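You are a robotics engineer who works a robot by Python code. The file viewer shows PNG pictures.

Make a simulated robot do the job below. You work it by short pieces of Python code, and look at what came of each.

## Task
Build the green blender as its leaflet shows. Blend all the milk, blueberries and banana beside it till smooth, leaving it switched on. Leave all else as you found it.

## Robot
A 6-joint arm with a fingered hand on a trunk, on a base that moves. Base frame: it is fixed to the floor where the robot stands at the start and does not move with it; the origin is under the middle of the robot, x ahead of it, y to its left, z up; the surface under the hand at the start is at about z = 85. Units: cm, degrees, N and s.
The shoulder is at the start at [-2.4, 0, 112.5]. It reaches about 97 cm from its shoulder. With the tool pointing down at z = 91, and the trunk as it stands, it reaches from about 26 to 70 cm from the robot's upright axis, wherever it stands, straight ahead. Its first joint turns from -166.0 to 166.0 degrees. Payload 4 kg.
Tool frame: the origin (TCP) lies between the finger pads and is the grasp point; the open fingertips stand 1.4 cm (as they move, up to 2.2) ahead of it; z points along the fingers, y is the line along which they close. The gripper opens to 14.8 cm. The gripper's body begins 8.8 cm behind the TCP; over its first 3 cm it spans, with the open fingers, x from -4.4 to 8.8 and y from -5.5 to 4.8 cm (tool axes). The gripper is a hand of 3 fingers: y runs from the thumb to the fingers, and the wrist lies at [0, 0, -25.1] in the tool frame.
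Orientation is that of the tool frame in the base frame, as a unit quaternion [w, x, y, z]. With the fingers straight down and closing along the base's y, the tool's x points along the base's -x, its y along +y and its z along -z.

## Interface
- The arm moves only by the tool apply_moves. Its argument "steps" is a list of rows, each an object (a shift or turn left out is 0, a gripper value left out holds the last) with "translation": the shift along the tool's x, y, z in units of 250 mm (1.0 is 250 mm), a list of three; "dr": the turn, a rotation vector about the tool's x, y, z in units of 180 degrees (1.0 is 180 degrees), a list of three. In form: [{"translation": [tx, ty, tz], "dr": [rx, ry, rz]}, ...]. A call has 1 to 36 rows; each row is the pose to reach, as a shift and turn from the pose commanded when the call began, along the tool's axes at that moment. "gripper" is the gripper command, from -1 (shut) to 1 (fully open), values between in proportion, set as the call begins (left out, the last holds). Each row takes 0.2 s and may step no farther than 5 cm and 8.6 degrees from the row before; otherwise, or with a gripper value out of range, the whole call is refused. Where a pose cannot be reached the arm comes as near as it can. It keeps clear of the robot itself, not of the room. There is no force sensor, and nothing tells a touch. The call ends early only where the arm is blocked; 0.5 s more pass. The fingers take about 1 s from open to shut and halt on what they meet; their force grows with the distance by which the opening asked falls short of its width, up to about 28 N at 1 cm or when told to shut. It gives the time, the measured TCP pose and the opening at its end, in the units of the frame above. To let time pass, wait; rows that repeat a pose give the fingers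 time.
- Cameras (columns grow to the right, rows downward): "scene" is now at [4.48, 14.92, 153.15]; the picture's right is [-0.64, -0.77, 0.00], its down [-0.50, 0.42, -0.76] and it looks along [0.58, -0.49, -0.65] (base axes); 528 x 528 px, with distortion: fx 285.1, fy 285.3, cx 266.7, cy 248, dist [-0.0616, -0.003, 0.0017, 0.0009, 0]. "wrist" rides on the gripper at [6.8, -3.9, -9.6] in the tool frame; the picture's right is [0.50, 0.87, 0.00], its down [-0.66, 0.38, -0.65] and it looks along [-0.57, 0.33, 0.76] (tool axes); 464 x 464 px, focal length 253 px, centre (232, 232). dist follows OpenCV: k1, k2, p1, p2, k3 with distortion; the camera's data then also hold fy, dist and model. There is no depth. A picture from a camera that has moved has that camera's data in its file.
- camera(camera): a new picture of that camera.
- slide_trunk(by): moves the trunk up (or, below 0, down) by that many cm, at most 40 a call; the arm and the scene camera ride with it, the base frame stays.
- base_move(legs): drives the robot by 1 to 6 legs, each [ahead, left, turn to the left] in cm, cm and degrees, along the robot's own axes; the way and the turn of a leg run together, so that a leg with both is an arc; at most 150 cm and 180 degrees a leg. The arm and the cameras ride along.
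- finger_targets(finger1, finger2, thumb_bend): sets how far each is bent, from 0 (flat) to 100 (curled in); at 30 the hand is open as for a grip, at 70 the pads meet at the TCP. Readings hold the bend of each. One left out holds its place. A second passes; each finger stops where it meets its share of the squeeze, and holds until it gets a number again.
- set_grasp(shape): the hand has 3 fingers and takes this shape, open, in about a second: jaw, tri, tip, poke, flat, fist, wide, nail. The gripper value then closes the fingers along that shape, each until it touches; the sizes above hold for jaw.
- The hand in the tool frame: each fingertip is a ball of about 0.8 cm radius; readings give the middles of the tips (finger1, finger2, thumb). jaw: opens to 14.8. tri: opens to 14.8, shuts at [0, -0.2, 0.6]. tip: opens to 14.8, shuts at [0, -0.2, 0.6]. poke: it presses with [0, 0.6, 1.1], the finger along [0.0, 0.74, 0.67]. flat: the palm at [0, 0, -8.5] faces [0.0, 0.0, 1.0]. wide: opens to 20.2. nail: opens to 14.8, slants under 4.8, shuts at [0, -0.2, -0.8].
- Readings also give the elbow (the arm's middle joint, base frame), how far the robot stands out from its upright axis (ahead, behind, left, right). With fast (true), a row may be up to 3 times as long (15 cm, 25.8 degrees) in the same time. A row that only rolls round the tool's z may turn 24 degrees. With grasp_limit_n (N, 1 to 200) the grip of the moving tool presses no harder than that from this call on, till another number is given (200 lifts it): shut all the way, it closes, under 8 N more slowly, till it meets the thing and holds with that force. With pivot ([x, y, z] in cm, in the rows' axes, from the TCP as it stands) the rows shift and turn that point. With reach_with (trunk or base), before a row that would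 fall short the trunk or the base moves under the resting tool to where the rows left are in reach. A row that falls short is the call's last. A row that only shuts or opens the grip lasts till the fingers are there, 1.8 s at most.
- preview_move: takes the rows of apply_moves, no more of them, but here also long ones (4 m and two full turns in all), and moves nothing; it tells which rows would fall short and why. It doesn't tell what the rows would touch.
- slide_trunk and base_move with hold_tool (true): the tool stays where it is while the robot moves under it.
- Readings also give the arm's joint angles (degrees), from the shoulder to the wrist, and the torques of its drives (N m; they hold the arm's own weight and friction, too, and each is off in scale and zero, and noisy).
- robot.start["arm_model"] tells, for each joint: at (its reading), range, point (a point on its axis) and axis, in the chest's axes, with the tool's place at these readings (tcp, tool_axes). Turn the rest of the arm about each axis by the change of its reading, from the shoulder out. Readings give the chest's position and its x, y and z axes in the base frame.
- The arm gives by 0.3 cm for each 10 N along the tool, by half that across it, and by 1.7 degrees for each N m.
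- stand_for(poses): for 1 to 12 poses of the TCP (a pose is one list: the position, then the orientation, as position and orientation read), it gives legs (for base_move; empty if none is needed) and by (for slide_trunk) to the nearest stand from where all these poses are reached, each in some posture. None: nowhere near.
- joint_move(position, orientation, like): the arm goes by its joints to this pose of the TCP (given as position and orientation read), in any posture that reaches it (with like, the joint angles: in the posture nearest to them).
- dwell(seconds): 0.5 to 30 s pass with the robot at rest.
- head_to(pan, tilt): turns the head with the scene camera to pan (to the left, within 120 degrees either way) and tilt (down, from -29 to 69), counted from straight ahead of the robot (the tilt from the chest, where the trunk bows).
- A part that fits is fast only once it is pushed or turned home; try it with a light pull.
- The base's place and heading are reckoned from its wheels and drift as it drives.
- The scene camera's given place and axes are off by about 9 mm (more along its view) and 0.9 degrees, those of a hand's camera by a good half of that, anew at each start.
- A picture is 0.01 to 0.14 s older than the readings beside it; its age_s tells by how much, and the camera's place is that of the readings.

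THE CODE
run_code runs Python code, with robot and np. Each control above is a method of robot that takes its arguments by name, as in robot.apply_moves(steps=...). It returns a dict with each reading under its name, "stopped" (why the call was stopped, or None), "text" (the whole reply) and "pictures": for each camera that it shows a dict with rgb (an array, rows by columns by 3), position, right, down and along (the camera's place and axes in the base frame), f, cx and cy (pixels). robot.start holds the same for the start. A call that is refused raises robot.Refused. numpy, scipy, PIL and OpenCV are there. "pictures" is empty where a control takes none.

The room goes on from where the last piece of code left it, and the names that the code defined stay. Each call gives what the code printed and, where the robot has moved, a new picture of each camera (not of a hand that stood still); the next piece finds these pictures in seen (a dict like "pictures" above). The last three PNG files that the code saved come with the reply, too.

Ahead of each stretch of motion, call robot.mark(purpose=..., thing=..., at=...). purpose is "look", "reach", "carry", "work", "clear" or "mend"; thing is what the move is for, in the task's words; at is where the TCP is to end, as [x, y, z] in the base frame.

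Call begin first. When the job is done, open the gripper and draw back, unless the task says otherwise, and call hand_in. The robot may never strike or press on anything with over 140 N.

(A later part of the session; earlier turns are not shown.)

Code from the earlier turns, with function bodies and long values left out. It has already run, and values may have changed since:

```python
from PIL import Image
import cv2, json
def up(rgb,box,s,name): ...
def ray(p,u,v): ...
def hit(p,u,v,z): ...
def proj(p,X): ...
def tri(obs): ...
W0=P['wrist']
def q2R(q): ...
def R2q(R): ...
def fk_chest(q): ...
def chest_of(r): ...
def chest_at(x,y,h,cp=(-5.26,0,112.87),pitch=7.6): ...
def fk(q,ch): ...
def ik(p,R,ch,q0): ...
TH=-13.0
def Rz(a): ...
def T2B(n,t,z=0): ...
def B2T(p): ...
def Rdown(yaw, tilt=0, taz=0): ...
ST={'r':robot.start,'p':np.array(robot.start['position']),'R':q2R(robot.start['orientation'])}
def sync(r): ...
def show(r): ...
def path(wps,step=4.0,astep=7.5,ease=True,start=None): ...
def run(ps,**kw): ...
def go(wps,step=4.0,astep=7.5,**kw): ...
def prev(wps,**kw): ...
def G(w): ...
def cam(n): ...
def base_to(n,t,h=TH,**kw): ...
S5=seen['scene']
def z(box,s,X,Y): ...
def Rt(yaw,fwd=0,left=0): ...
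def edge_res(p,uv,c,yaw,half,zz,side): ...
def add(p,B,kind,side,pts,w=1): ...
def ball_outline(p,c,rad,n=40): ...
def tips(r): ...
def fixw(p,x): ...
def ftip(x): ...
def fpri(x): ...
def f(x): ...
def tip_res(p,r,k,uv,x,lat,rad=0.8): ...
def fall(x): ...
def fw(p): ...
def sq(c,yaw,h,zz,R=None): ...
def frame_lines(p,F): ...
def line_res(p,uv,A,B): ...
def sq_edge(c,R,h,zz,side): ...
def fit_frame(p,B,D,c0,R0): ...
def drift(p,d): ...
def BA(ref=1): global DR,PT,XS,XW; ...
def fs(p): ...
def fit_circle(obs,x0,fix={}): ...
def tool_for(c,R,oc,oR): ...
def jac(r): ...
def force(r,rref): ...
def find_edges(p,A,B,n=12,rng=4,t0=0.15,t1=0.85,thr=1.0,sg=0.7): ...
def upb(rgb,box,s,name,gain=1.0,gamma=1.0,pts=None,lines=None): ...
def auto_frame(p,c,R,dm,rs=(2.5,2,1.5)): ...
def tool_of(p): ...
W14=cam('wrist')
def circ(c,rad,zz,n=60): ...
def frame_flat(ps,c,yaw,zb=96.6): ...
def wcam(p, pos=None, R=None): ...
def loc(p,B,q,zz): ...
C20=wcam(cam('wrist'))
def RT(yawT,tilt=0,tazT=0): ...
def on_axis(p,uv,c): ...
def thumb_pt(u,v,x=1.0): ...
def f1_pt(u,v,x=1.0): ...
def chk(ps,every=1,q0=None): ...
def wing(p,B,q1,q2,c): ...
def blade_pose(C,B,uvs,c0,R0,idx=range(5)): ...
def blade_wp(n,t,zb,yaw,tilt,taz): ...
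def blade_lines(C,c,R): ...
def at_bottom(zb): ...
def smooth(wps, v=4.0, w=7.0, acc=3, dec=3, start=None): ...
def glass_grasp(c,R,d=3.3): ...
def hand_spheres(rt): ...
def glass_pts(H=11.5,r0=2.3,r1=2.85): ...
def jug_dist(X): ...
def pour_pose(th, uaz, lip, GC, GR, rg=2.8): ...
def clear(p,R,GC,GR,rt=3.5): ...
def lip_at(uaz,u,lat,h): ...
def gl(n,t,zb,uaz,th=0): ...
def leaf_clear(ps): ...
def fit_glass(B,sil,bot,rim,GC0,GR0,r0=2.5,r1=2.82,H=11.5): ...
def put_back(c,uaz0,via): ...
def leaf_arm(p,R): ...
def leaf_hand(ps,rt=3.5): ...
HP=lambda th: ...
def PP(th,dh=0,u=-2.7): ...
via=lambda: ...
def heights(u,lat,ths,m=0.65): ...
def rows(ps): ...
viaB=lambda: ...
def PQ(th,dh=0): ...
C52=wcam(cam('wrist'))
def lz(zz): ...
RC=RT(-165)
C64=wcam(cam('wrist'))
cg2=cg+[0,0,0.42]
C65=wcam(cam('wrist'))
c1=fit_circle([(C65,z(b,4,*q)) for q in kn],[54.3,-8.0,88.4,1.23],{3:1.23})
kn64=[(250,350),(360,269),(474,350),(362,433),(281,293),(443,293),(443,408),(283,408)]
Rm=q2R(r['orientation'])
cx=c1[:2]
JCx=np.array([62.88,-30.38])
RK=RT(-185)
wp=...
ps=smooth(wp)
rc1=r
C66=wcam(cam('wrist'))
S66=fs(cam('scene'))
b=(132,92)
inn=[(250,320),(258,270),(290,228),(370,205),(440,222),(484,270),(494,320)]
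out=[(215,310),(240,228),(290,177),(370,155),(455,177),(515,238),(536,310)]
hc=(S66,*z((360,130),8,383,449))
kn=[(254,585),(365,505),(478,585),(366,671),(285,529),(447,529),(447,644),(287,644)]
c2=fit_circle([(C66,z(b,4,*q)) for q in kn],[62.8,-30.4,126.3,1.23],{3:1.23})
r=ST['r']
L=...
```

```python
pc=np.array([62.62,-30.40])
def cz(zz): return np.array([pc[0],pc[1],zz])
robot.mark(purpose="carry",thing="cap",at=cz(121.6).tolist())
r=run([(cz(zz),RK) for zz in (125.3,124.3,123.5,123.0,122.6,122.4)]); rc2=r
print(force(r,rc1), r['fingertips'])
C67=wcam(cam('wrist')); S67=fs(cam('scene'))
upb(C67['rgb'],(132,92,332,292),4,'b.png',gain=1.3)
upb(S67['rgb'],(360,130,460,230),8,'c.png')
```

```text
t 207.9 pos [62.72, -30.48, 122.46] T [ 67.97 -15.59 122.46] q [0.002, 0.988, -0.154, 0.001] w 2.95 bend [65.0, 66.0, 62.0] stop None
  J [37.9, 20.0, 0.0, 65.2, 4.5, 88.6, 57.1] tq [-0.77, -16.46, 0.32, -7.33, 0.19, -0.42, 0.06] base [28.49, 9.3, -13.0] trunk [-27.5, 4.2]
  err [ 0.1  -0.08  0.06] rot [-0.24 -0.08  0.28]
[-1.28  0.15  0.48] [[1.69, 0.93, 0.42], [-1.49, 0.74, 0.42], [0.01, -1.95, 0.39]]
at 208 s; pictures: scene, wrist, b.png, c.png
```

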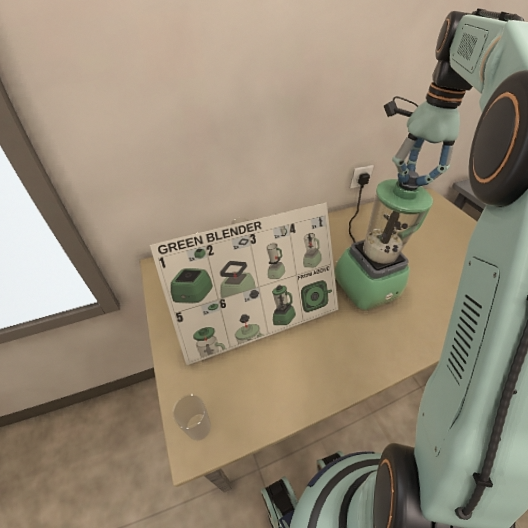

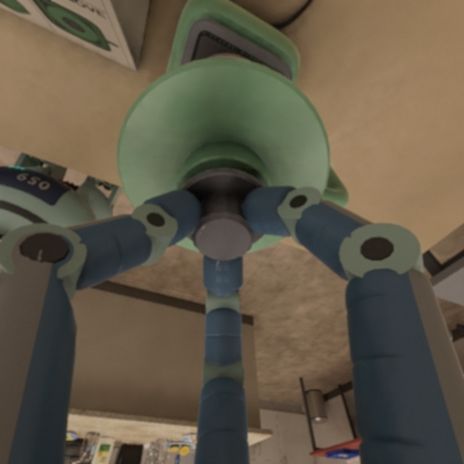

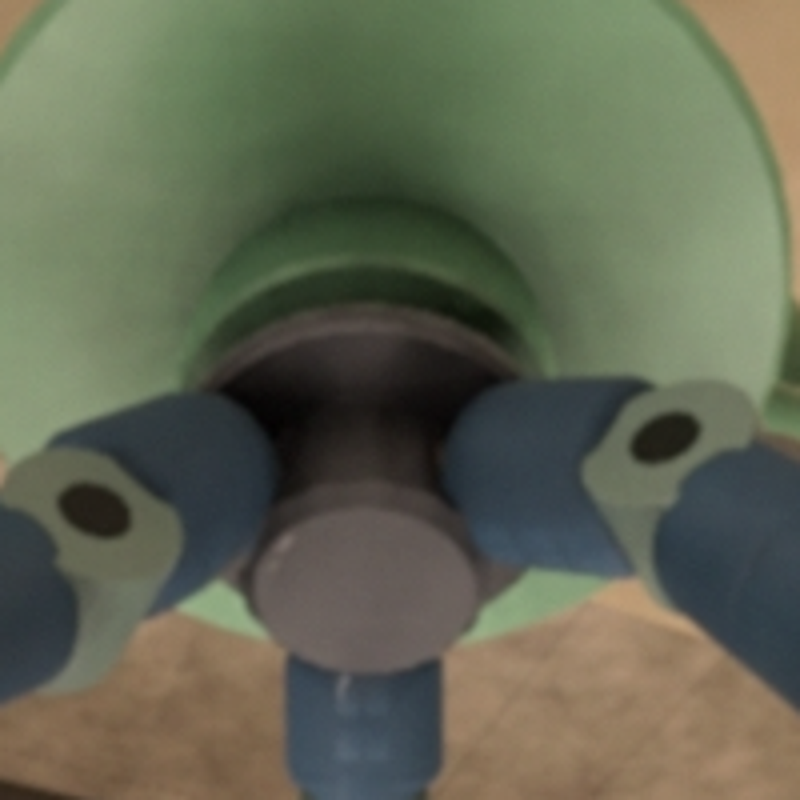

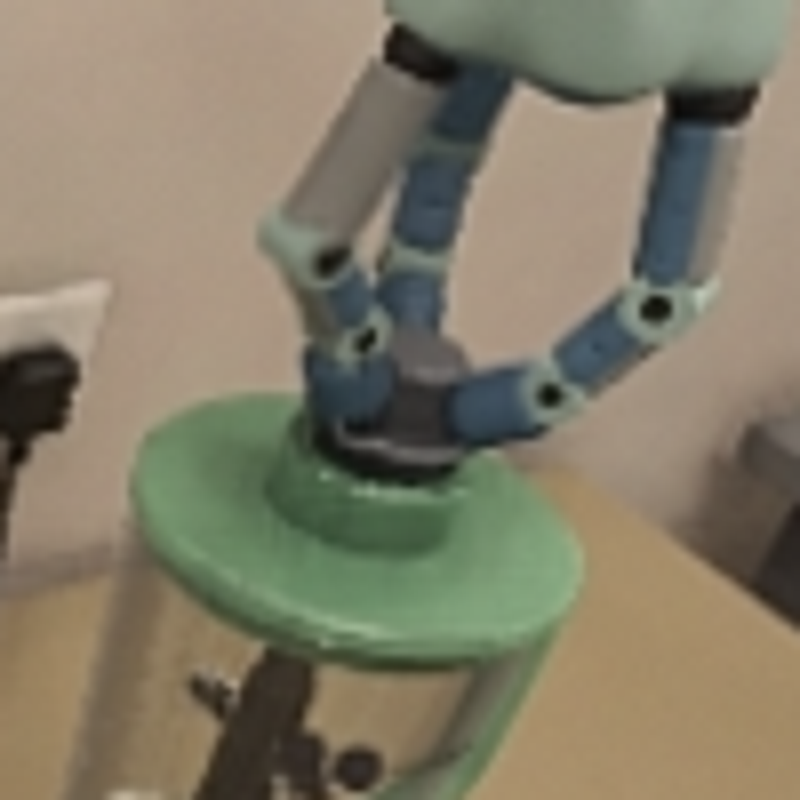

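```python
robot.mark(purpose="work",thing="cap",at=cz(121.2).tolist())
for za,zb in [(122.0,121.6),(121.3,121.0),(120.75,120.5),(120.35,120.2)]:
    r=run([(cz(za),RK),(cz(zb),RK)]); F=force(r,rc2); print('  F',F.round(1),r['fingertips'])
    if F[2]>20 or r['stopped']: break
C68=wcam(cam('wrist')); S68=fs(cam('scene'))
upb(C68['rgb'],(132,92,332,292),4,'b.png',gain=1.3)
upb(S68['rgb'],(360,130,460,230),8,'c.png')
```

```text
t 208.6 pos [62.82, -30.48, 121.78] T [ 68.07 -15.57 121.78] q [0.002, 0.988, -0.154, 0.001] w 2.96 bend [65.0, 66.0, 62.0] stop None
  J [37.8, 20.0, 0.0, 66.4, 4.5, 87.4, 57.1] tq [-0.14, -17.17, 0.05, -7.78, 0.27, -0.62, 0.08] base [28.49, 9.3, -13.0] trunk [-27.5, 4.2]
  err [ 0.2  -0.08  0.18] rot [-0.24 -0.08  0.28]
  F [-0.6  0.5 -1.1] [[1.69, 0.93, 0.42], [-1.49, 0.71, 0.36], [0.01, -1.95, 0.39]]
t 209.3 pos [62.74, -30.44, 121.45] T [ 67.98 -15.55 121.45] q [0.005, 0.988, -0.154, 0.002] w 3.12 bend [65.0, 66.0, 62.0] stop None
  J [37.8, 19.8, 0.0, 67.0, 4.5, 86.7, 57.1] tq [-1.01, -11.3, 0.27, -4.4, 0.42, -0.2, 0.06] base [28.49, 9.3, -13.0] trunk [-27.5, 4.2]
  err [ 0.12 -0.04  0.45] rot [-0.6  -0.14  0.28]
  F [-0.1 -1.   8.6] [[1.69, 0.93, 0.42], [-1.58, 0.68, 0.38], [0.07, -1.97, 0.28]]
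t 210.1 pos [62.75, -30.44, 121.41] T [ 67.99 -15.54 121.41] q [0.005, 0.988, -0.154, 0.003] w 3.1 bend [65.0, 66.0, 62.0] stop None
  J [37.8, 19.7, 0.0, 67.5, 4.5, 86.3, 57.0] tq [-0.78, -5.61, 0.19, -1.48, 0.25, -0.16, 0.08] base [28.5, 9.29, -12.9] trunk [-27.5, 4.2]
  err [ 0.13 -0.04  0.91] rot [-0.62 -0.25  0.28]
  F [ 0.5 -0.5 17.6] [[1.69, 0.93, 0.42], [-1.55, 0.74, 0.4], [0.07, -1.97, 0.28]]
t 210.6 pos [62.75, -30.41, 121.4] T [ 67.98 -15.51 121.4 ] q [0.005, 0.988, -0.154, 0.004] w 3.11 bend [65.0, 66.0, 62.0] stop None
  J [37.9, 19.6, 0.0, 67.7, 4.6, 86.0, 57.0] tq [-1.37, -3.12, -0.46, 1.54, 0.31, 0.05, 0.08] base [28.49, 9.29, -13.0] trunk [-27.5, 4.2]
  err [ 0.13 -0.01  1.2 ] rot [-0.64 -0.36  0.28]
  F [ 0.7 -1.4 24.5] [[1.69, 0.93, 0.42], [-1.52, 0.77, 0.38], [0.06, -1.91, 0.3]]
at 211 s; pictures: scene, wrist, b.png, c.png
```

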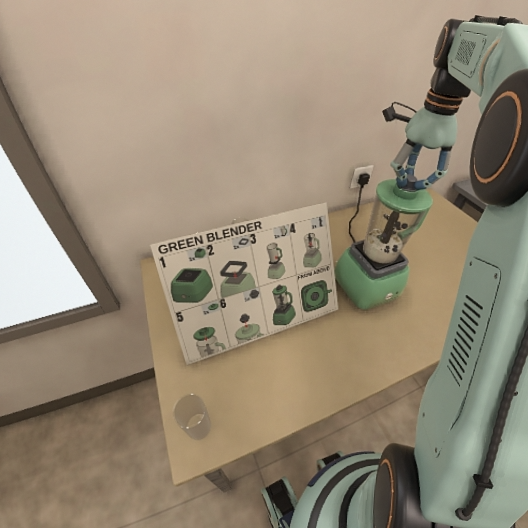

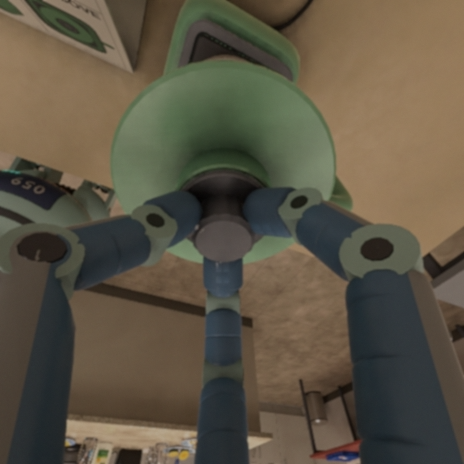

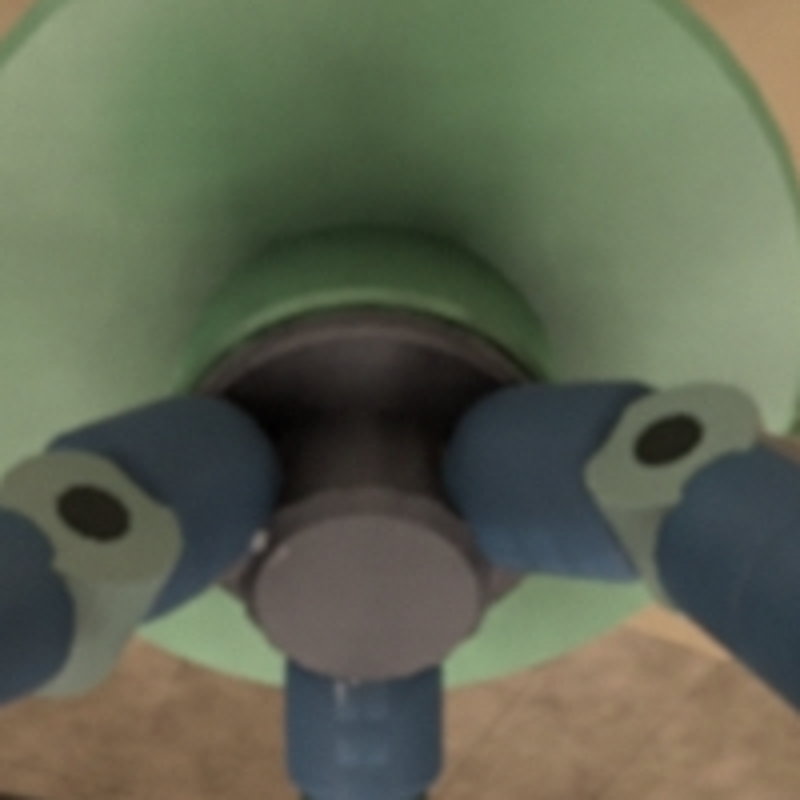

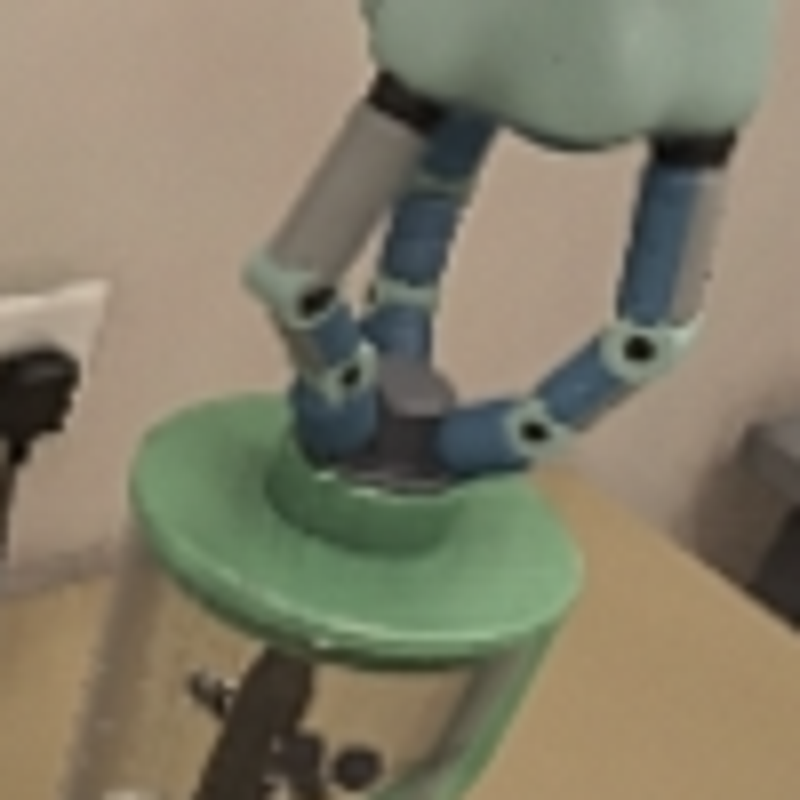

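```python
robot.mark(purpose="work",thing="cap",at=cz(121.9).tolist())
r=run([(cz(zz),RK) for zz in (120.8,121.4,121.7,121.9)]); print('  F',force(r,rc2).round(1),force(r,rc1).round(1),r['fingertips'])
C69=wcam(cam('wrist')); S69=fs(cam('scene'))
upb(C69['rgb'],(132,92,332,292),4,'b.png',gain=1.3)
upb(S69['rgb'],(360,130,460,230),8,'c.png')
```

```text
t 211.8 pos [62.89, -30.47, 122.02] T [ 68.13 -15.54 122.02] q [0.003, 0.988, -0.155, 0.002] w 3.0 bend [65.0, 66.0, 62.0] stop None
  J [37.9, 19.9, 0.0, 66.1, 4.5, 87.7, 57.1] tq [-0.36, -15.68, -0.18, -7.98, 0.16, -0.1, 0.11] base [28.49, 9.3, -13.0] trunk [-27.5, 4.2]
  err [ 0.27 -0.07  0.12] rot [-0.38 -0.17  0.17]
  F [ 0.9 -0.7 -1. ] [-0.4 -0.6 -0.5] [[1.69, 0.93, 0.42], [-1.52, 0.77, 0.38], [-0.01, -1.99, 0.4]]
at 212 s; pictures: scene, wrist, b.png, c.png
```

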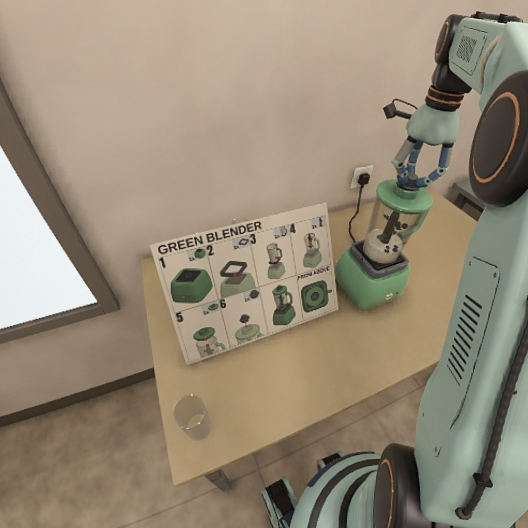

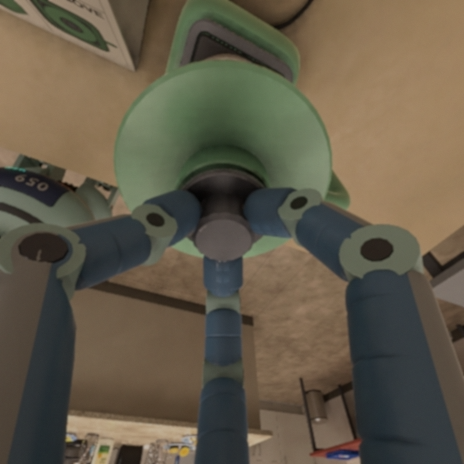

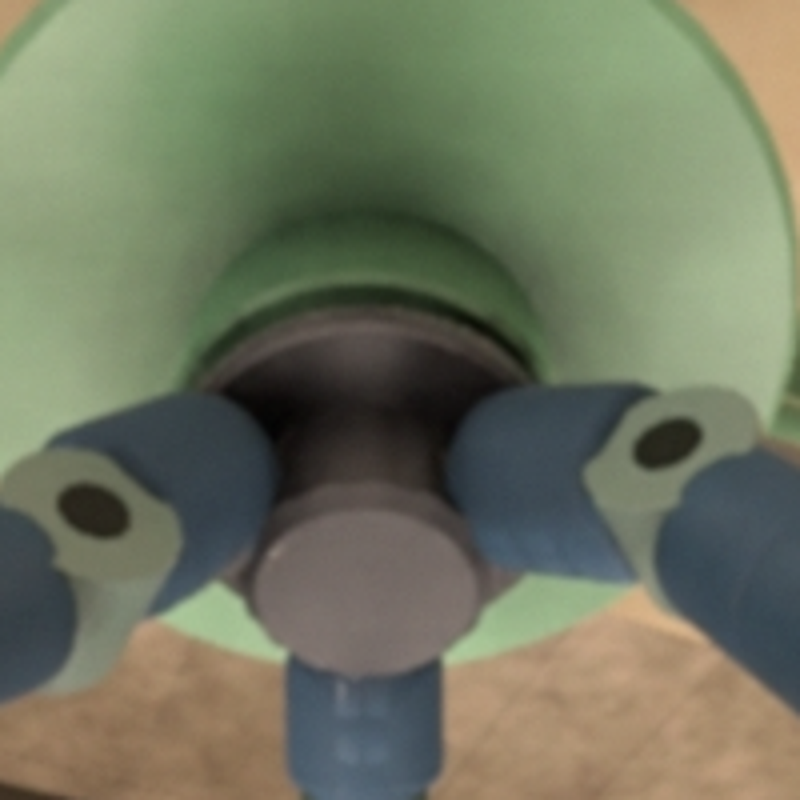

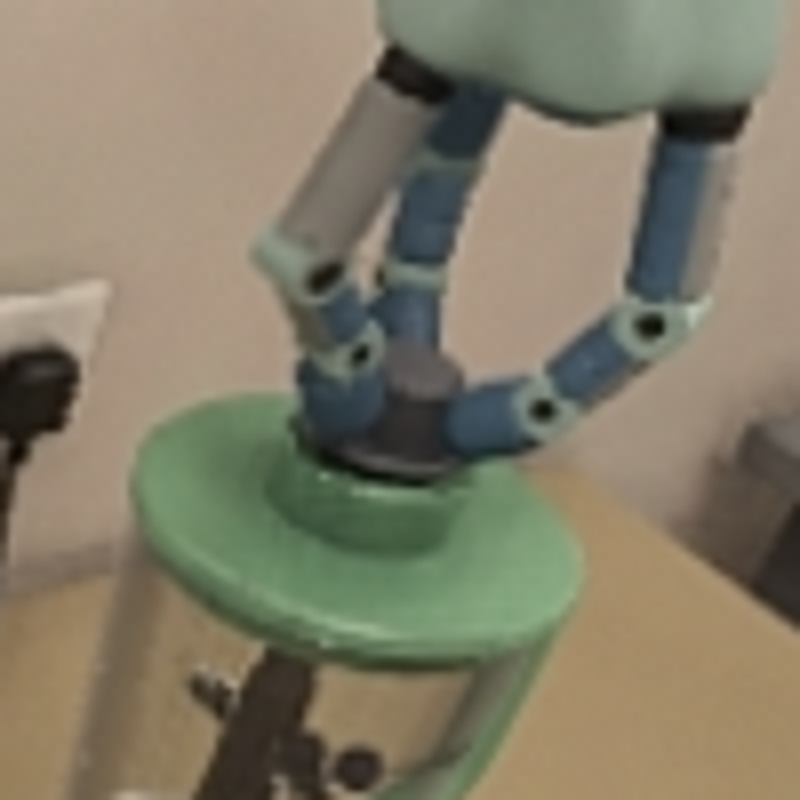

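```python
names=[k for k,v in globals().items() if isinstance(v,dict) and 'rgb' in v]
print(names)
# leaflet plane, rectified from the best stored pictures
def leafpt(u,v): # u along t from left (39.7) to right(-2.3); v from top to bottom
    n=78.1+(63-78.1)*v; zz=111.6+(85-111.6)*v; t=39.7+(-2.3-39.7)*u
    return np.stack([n,t,zz],-1)
def rect(p,W=1260,H=918):
    U,V=np.meshgrid(np.linspace(0,1,W),np.linspace(0,1,H)); X=Rz(TH).apply(leafpt(U,V).reshape(-1,3))
    uv=proj(p,X).reshape(H,W,2).astype(np.float32)
    return cv2.remap(p['rgb'],uv[...,0],uv[...,1],cv2.INTER_CUBIC)
X6=Rz(TH).apply(leafpt(np.array([0.37]),np.array([0.75])))[0]
nrm=Rz(TH).apply([-26.6,0,15.1]);nrm/=np.linalg.norm(nrm)
for k in names:
    p=globals()[k]
    if 'position' not in p: continue
    d=np.array(p['position'])-X6; uv=proj(p,X6)[0]
    if -d@np.array(p['along'])>0 and 0<uv[0]<p['rgb'].shape[1] and 0<uv[1]<p['rgb'].shape[0]: print(k,round(np.linalg.norm(d),1),round(d@nrm/np.linalg.norm(d),2),uv.round(0))
```

```text
['p', 'S0', 'W0', 'S1', 'S2', 'S3', 'S4', 'W1', 'S5', 'W2', 'S6', 'W3', 's', 'W4', 'W5', 'W6', 'W7', 'W8', 'W9', 'W10', 'W', 'W11', 'W12', 'W13', 'W14', 'S7', 'W15', 'W16', 'C16', 'C17', 'S8', 'C18', 'S9', 'C19', 'S10', 'S11', 'C20', 'C21', 'S12', 'C22', 'C23', 'C24', 'C25', 'C26', 'S13', 'C27', 'S14', 'C28', 'S15', 'S16', 'C29', 'C30', 'S17', 'C31', 'C32', 'C33', 'C34', 'S18', 'C35', 'S19', 'C36', 'S20', 'C37', 'C38', 'C39', 'C40', 'C41', 'S21', 'C42', 'S22', 'C43', 'C44', 'C45', 'C46', 'C47', 'C48', 'S23', 'C49', 'S24', 'S25', 'C50', 'S26', 'C51', 'C52', 'C53', 'C54', 'C55', 'S27', 'C56', 'S28', 'Sa', 'Sb', 'Cb', 'C63', 'S63', 'C64', 'C65', 'C66', 'S66', 'C67', 'S67', 'C68', 'S68', 'C69', 'S69']
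S0 90.5 0.97 [138. 288.]
W0 61.9 0.66 [290. 314.]
S1 89.3 0.97 [286. 254.]
S3 89.4 0.98 [197. 121.]
S4 90.4 0.97 [115. 255.]
W1 54.6 0.87 [173. 189.]
S5 75.6 0.83 [129. 319.]
W2 62.3 0.45 [384. 218.]
S6 75.6 0.83 [129. 319.]
s 71.2 0.86 [241. 318.]
W14 71.9 0.42 [421. 322.]
S7 75.5 0.83 [129. 319.]
W15 69.6 0.38 [445. 362.]
W16 69.8 0.38 [445. 362.]
C16 68.9 0.38 [449. 369.]
C17 58.1 0.31 [285. 286.]
S8 75.5 0.83 [129. 319.]
C18 57.4 0.29 [286. 293.]
S9 75.6 0.83 [129. 319.]
C19 62.0 0.34 [280. 266.]
S10 75.6 0.83 [129. 319.]
S11 71.0 0.86 [246. 320.]
C20 42.0 0.44 [263. 106.]
C21 42.0 0.06 [463.  69.]
S12 71.0 0.86 [246. 320.]
C26 57.2 0.37 [382. 259.]
S13 71.0 0.86 [246. 320.]
C27 55.6 0.37 [385. 271.]
S14 71.0 0.86 [246. 320.]
C28 55.5 0.36 [386. 275.]
S15 71.0 0.86 [247. 320.]
S16 71.0 0.86 [246. 320.]
C29 55.8 0.36 [386. 272.]
C30 58.8 0.39 [375. 251.]
S17 71.0 0.86 [246. 320.]
S18 71.0 0.86 [246. 320.]
S19 71.0 0.86 [246. 320.]
S20 71.0 0.86 [246. 320.]
S21 71.0 0.86 [246. 320.]
S22 71.0 0.86 [246. 320.]
C45 32.9 0.62 [438. 299.]
C46 29.5 0.55 [450. 402.]
C47 29.5 0.55 [450. 401.]
S23 71.0 0.86 [246. 320.]
S24 71.0 0.86 [246. 320.]
S25 71.0 0.86 [246. 320.]
S26 71.0 0.86 [246. 320.]
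C51 30.3 0.6 [447. 372.]
C52 34.0 0.67 [417. 283.]
S27 71.0 0.86 [246. 320.]
S28 71.0 0.86 [247. 320.]
Sa 71.1 0.86 [247. 320.]
Sb 70.9 0.86 [246. 320.]
S63 71.3 0.86 [242. 317.]
S66 71.3 0.86 [241. 317.]
S67 71.3 0.86 [241. 317.]
S68 71.4 0.86 [242. 317.]
S69 71.3 0.86 [242. 317.]
at 212 s; pictures: none, as the robot has not moved
```

```python
Image.fromarray(rect(C52)).save('a.png')
acc=np.mean([rect(fs(cam('scene'))).astype(float) for _ in range(12)],0)
bl=cv2.GaussianBlur(acc,(0,0),6); Image.fromarray(np.clip((acc+0.9*(acc-bl))*1.2,0,255).astype(np.uint8)).save('b.png')
Image.fromarray(rect(C20)).save('c.png')
```

```text
at 238 s; pictures: a.png, b.png, c.png
```

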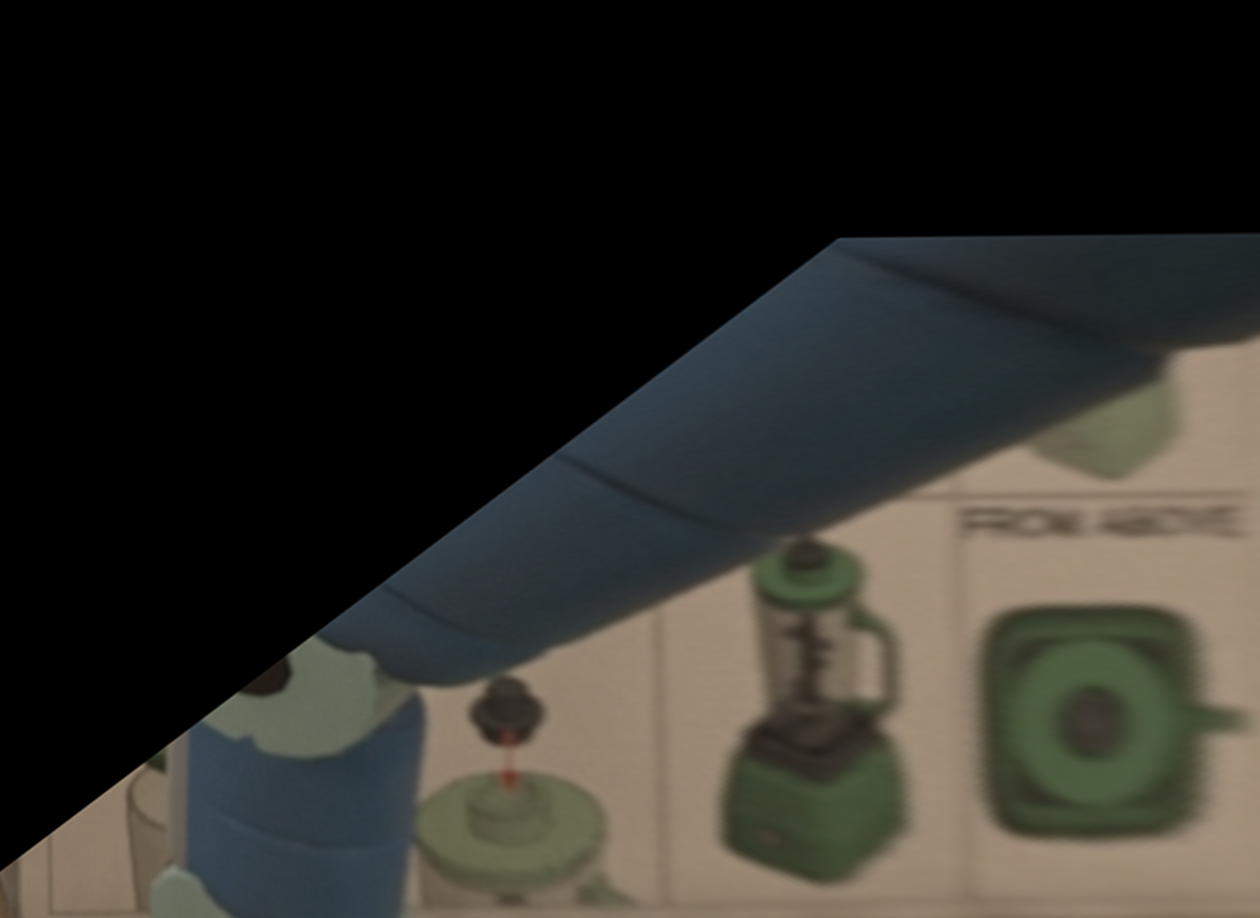

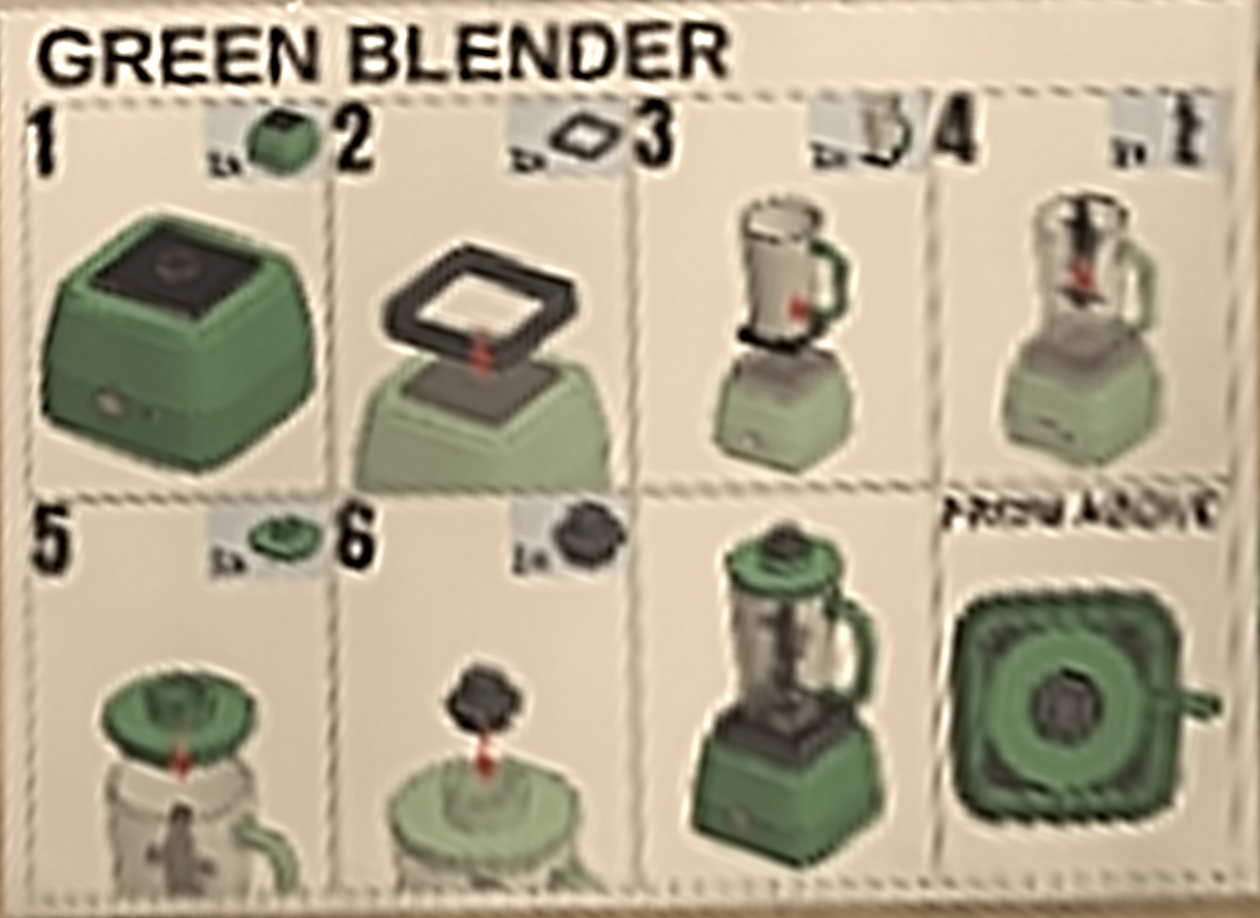

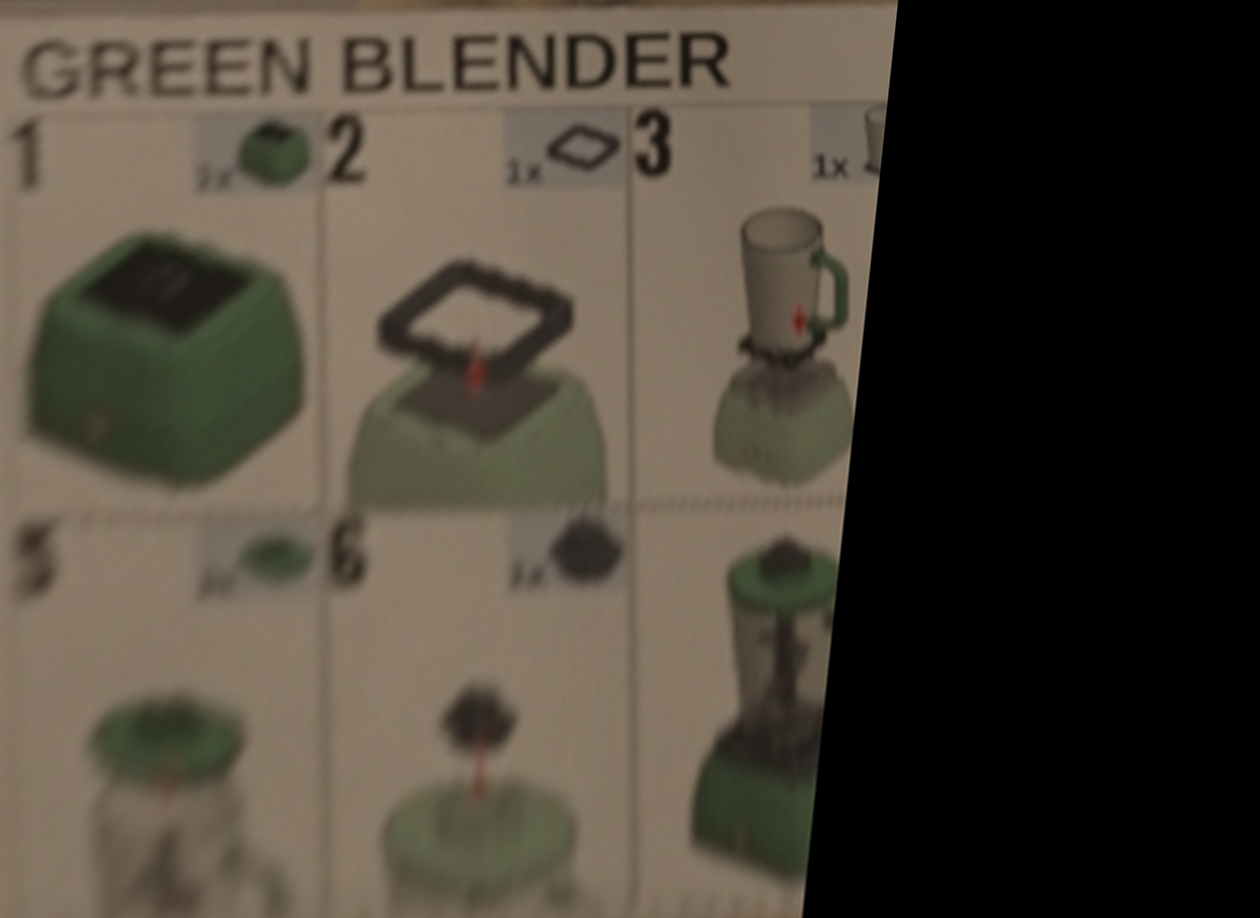

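```python
robot.mark(purpose="work",thing="cap",at=cz(121.3).tolist())
pc=np.array([62.66,-30.38])
r=run([(cz(zz),RK) for zz in (122.6,123.4,123.7,123.3,122.6,121.9,121.3,120.8,120.3,119.95,119.75)]); F=force(r,rc2); print('  F',F.round(1),r['fingertips'])
C70=wcam(cam('wrist'))
upb(C70['rgb'],(132,92,332,292),4,'a.png',gain=1.3)
if not r['stopped']:
    r=run([(cz(zz),RK) for zz in (120.5,121.1,121.4)]); F=force(r,rc2); print('  F',F.round(1),r['fingertips'])
    for zz in (121.55,121.7):
        r=run([(cz(zz),RK)]); F=force(r,rc2); print('  F',F.round(1),r['fingertips'])
        if F[2]<-3.5: break
C71=wcam(cam('wrist')); S71=fs(cam('scene'))
upb(C71['rgb'],(132,92,332,292),4,'b.png',gain=1.3)
upb(S71['rgb'],(360,130,460,230),8,'c.png')
```

```text
t 240.8 pos [62.66, -30.33, 121.37] T [ 67.88 -15.46 121.37] q [0.006, 0.988, -0.155, 0.006] w 3.13 bend [65.0, 66.0, 62.0] stop None
  J [37.9, 19.6, 0.0, 67.8, 4.7, 85.8, 56.9] tq [-1.82, 3.24, 0.06, 5.31, 0.3, 0.25, -0.02] base [28.49, 9.3, -13.0] trunk [-27.5, 4.2]
  err [0.   0.05 1.62] rot [-0.79 -0.57  0.17]
  F [ 1.1 -1.8 35.4] [[1.7, 1.0, 0.39], [-1.52, 0.77, 0.38], [0.08, -1.94, 0.3]]
t 242.0 pos [62.86, -30.48, 121.47] T [ 68.11 -15.56 121.47] q [0.001, 0.988, -0.155, 0.002] w 3.03 bend [65.0, 66.0, 62.0] stop None
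  J [37.9, 19.8, 0.0, 67.1, 4.6, 86.9, 56.9] tq [-0.61, -16.14, 0.2, -8.07, 0.12, -0.38, 0.17] base [28.49, 9.3, -13.0] trunk [-27.5, 4.2]
  err [ 0.2  -0.1   0.07] rot [-0.15 -0.21  0.17]
  F [ 0.2  0.1 -1.1] [[1.77, 0.79, 0.34], [-1.52, 0.77, 0.38], [-0.05, -1.98, 0.42]]
t 242.5 pos [62.81, -30.45, 121.53] T [ 68.05 -15.54 121.53] q [0.001, 0.988, -0.155, 0.002] w 3.03 bend [65.0, 66.0, 62.0] stop None
  J [37.8, 19.9, 0.0, 66.8, 4.6, 87.1, 57.0] tq [0.21, -18.07, 0.11, -8.88, 0.09, -0.36, 0.12] base [28.49, 9.3, -12.9] trunk [-27.5, 4.2]
  err [ 0.15 -0.07 -0.02] rot [-0.15 -0.21  0.17]
  F [ 0.5  0.2 -4.1] [[1.77, 0.79, 0.34], [-1.52, 0.77, 0.38], [-0.05, -1.98, 0.42]]
at 243 s; pictures: scene, wrist, a.png, b.png, c.png
```

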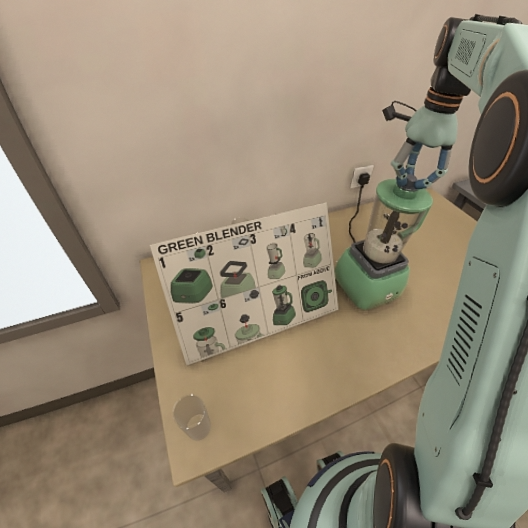

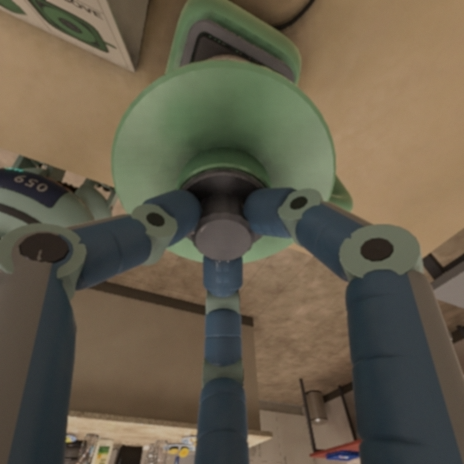

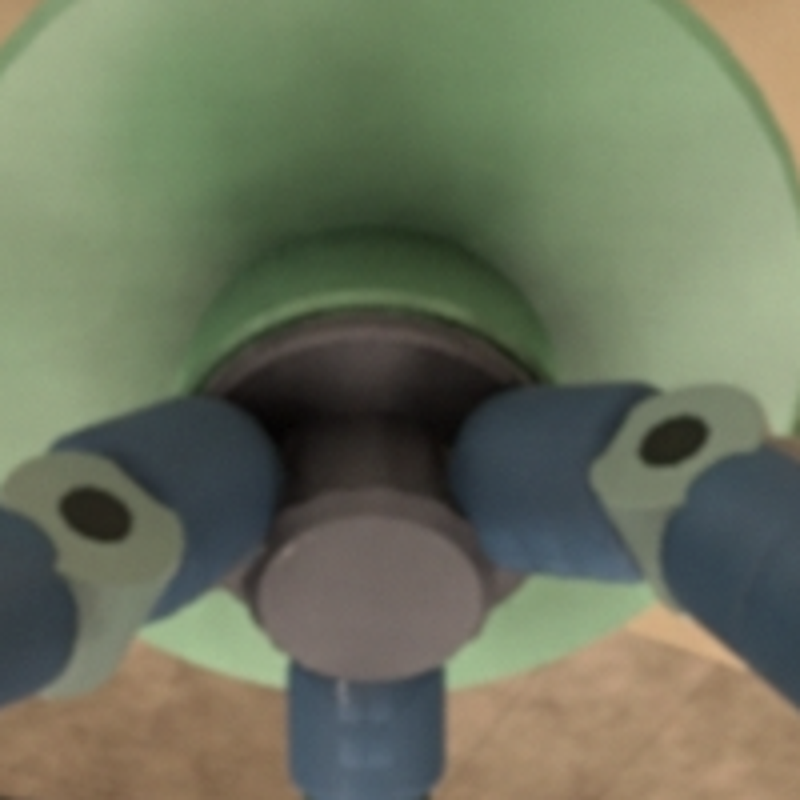

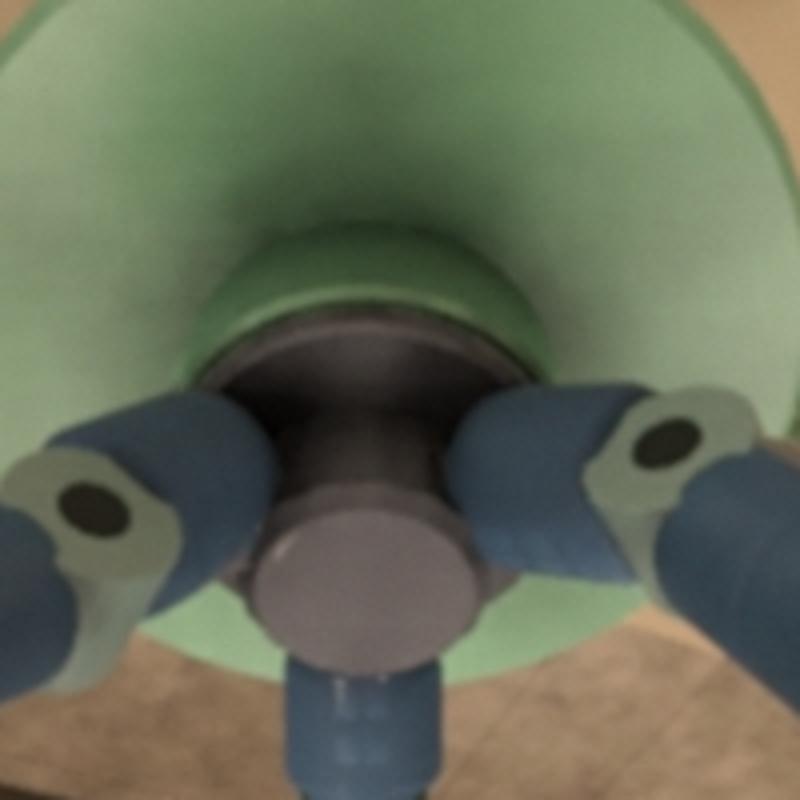

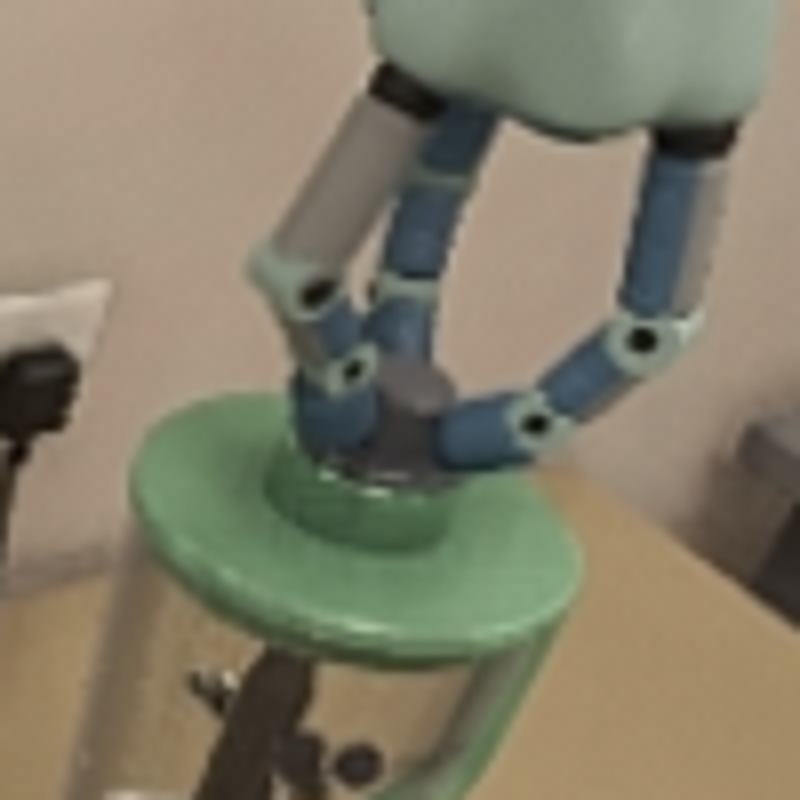

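```python
import linecache,re
ks=sorted([k for k in linecache.cache if re.fullmatch(r'code\d+',k)],key=lambda k:int(k[4:]))
print(len(ks))
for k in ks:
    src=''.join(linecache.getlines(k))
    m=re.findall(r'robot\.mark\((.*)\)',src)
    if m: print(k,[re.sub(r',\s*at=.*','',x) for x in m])
```

```text
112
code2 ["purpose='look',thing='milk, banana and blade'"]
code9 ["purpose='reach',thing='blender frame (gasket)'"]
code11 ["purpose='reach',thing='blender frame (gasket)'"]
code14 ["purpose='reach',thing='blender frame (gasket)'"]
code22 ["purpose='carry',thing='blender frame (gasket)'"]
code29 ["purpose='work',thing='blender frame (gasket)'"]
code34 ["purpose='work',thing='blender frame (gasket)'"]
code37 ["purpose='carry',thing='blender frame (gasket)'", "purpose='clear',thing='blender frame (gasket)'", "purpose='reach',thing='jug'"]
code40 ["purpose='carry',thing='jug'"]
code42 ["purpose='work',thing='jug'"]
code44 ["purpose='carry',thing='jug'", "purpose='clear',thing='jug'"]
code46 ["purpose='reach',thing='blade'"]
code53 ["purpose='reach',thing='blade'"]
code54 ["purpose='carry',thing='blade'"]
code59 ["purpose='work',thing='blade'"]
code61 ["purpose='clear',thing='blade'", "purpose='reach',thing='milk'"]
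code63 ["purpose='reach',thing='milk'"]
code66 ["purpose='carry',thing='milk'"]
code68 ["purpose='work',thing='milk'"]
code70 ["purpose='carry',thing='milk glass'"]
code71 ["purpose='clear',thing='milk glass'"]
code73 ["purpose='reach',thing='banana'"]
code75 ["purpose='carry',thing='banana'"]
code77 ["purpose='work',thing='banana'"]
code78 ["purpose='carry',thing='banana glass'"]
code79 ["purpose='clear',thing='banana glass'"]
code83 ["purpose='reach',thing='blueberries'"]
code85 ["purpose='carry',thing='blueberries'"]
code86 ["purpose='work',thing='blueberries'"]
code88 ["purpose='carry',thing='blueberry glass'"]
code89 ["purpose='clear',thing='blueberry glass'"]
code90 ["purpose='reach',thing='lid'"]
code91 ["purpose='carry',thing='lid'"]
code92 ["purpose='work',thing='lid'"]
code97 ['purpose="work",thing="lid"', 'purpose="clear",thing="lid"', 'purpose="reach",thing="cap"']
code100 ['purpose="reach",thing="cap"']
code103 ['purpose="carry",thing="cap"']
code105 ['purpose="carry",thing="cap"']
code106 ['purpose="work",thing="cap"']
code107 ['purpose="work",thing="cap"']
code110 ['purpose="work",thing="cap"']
at 243 s; pictures: none, as the robot has not moved
```

```python
rr=robot.camera(camera='wrist'); print(rr.keys())
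print(rr['text'][:600])
print(r['joint torques'], rc2['joint torques'], rc1['joint torques'])
ims=[]
for nm,f_,uv in [('W0',fw,(151,188)),('W14',fw,(316,215)),('S5',fs,(294,316)),('S71',None,(389,296))]:
    p=globals()[nm]; a=Image.fromarray(p['rgb']).crop((uv[0]-25,uv[1]-25,uv[0]+25,uv[1]+25)).resize((500,500),Image.BICUBIC); ims.append(np.array(a))
Image.fromarray(np.vstack([np.hstack(ims[:2]),np.hstack(ims[2:])])).save('a.png')
```

```text
dict_keys(['stopped', 'text', 'taken', 'pictures'])
taken
[0.21, -18.07, 0.11, -8.88, 0.09, -0.36, 0.12] [-0.77, -16.46, 0.32, -7.33, 0.19, -0.42, 0.06] [0.03, -17.18, -0.46, -7.09, -0.01, -0.2, 0.04]
at 245 s; pictures: a.png
```

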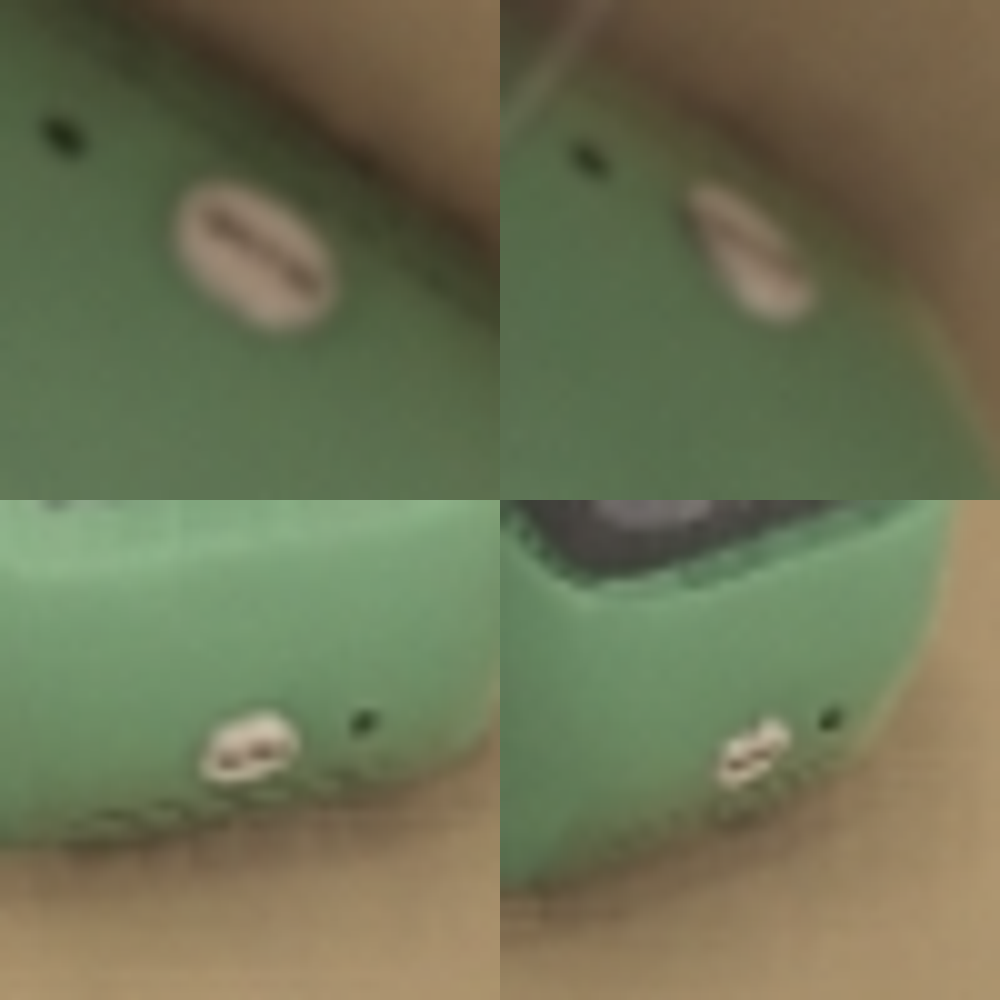

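```python
obs=[(fw(W0),151.8,188.0),(fw(W14),316.2,214.3),(fs(S5),293.8,316.3),(S71,389.0,296.7)]
BT,e=tri(obs); print(BT,B2T(BT),e)
lo=[(fw(W0),126+6.3,163+13.7),(fw(W14),291+8.9,190+16.0),(fs(S5),269+36.3,291+22.2),(S71,364+33.0,271+22.0)]
LP,e=tri(lo); print(LP,B2T(LP),e)
for i in range(4):
    X,e=tri([o for j,o in enumerate(obs) if j!=i]); print(B2T(X).round(2),e)
print(robot.start['arm_model'])
```

```text
[ 54.69 -28.66  89.68] [ 59.74 -15.63  89.68] [0.09, 0.08, 0.02, 0.02]
[ 54.28 -31.65  89.66] [ 60.01 -18.63  89.66] [0.11, 0.06, 0.04, 0.08]
[ 59.73 -15.64  89.65] [0.05, 0.05, 0.01]
[ 59.74 -15.61  89.74] [0.05, 0.02, 0.05]
[ 59.74 -15.62  89.68] [0.09, 0.08, 0.02]
[ 59.74 -15.63  89.71] [0.08, 0.09, 0.01]
{'at': [33.21, 10.68, 0.0, 93.64, 4.45, 69.36, -124.56], 'range': [[-164.0, 164.0], [-84.0, 118.0], [0.0, 0.0], [2.0, 147.0], [-164.0, 164.0], [-115.0, 115.0], [-172.0, 172.0]], 'point': [[3.0, 0.0, -16.75], [3.0, 0.0, 0.0], [4.74, -1.14, 11.04], [11.93, -5.85, 36.09], [21.68, -12.23, 37.03], [40.74, -24.71, 31.22], [41.66, -24.71, 24.28]], 'axis': [[0.0, 0.0, -1.0], [0.5478, 0.8366, 0.0], [0.0, 0.0, 0.0], [0.5478, 0.8366, 0.0], [0.8106, -0.5307, -0.2474], [0.5622, 0.8236, 0.0751], [0.1324, 0.0, -0.9912]], 'slides': [False, False, False, False, False, False, False], 'tcp': [44.05, -24.71, 6.37], 'tool_axes': [[-0.9912, -0.0001, -0.1324], [-0.0001, 1.0, 0.0], [0.1324, 0.0, -0.9912]]}
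at 245 s; pictures: none, as the robot has not moved
```

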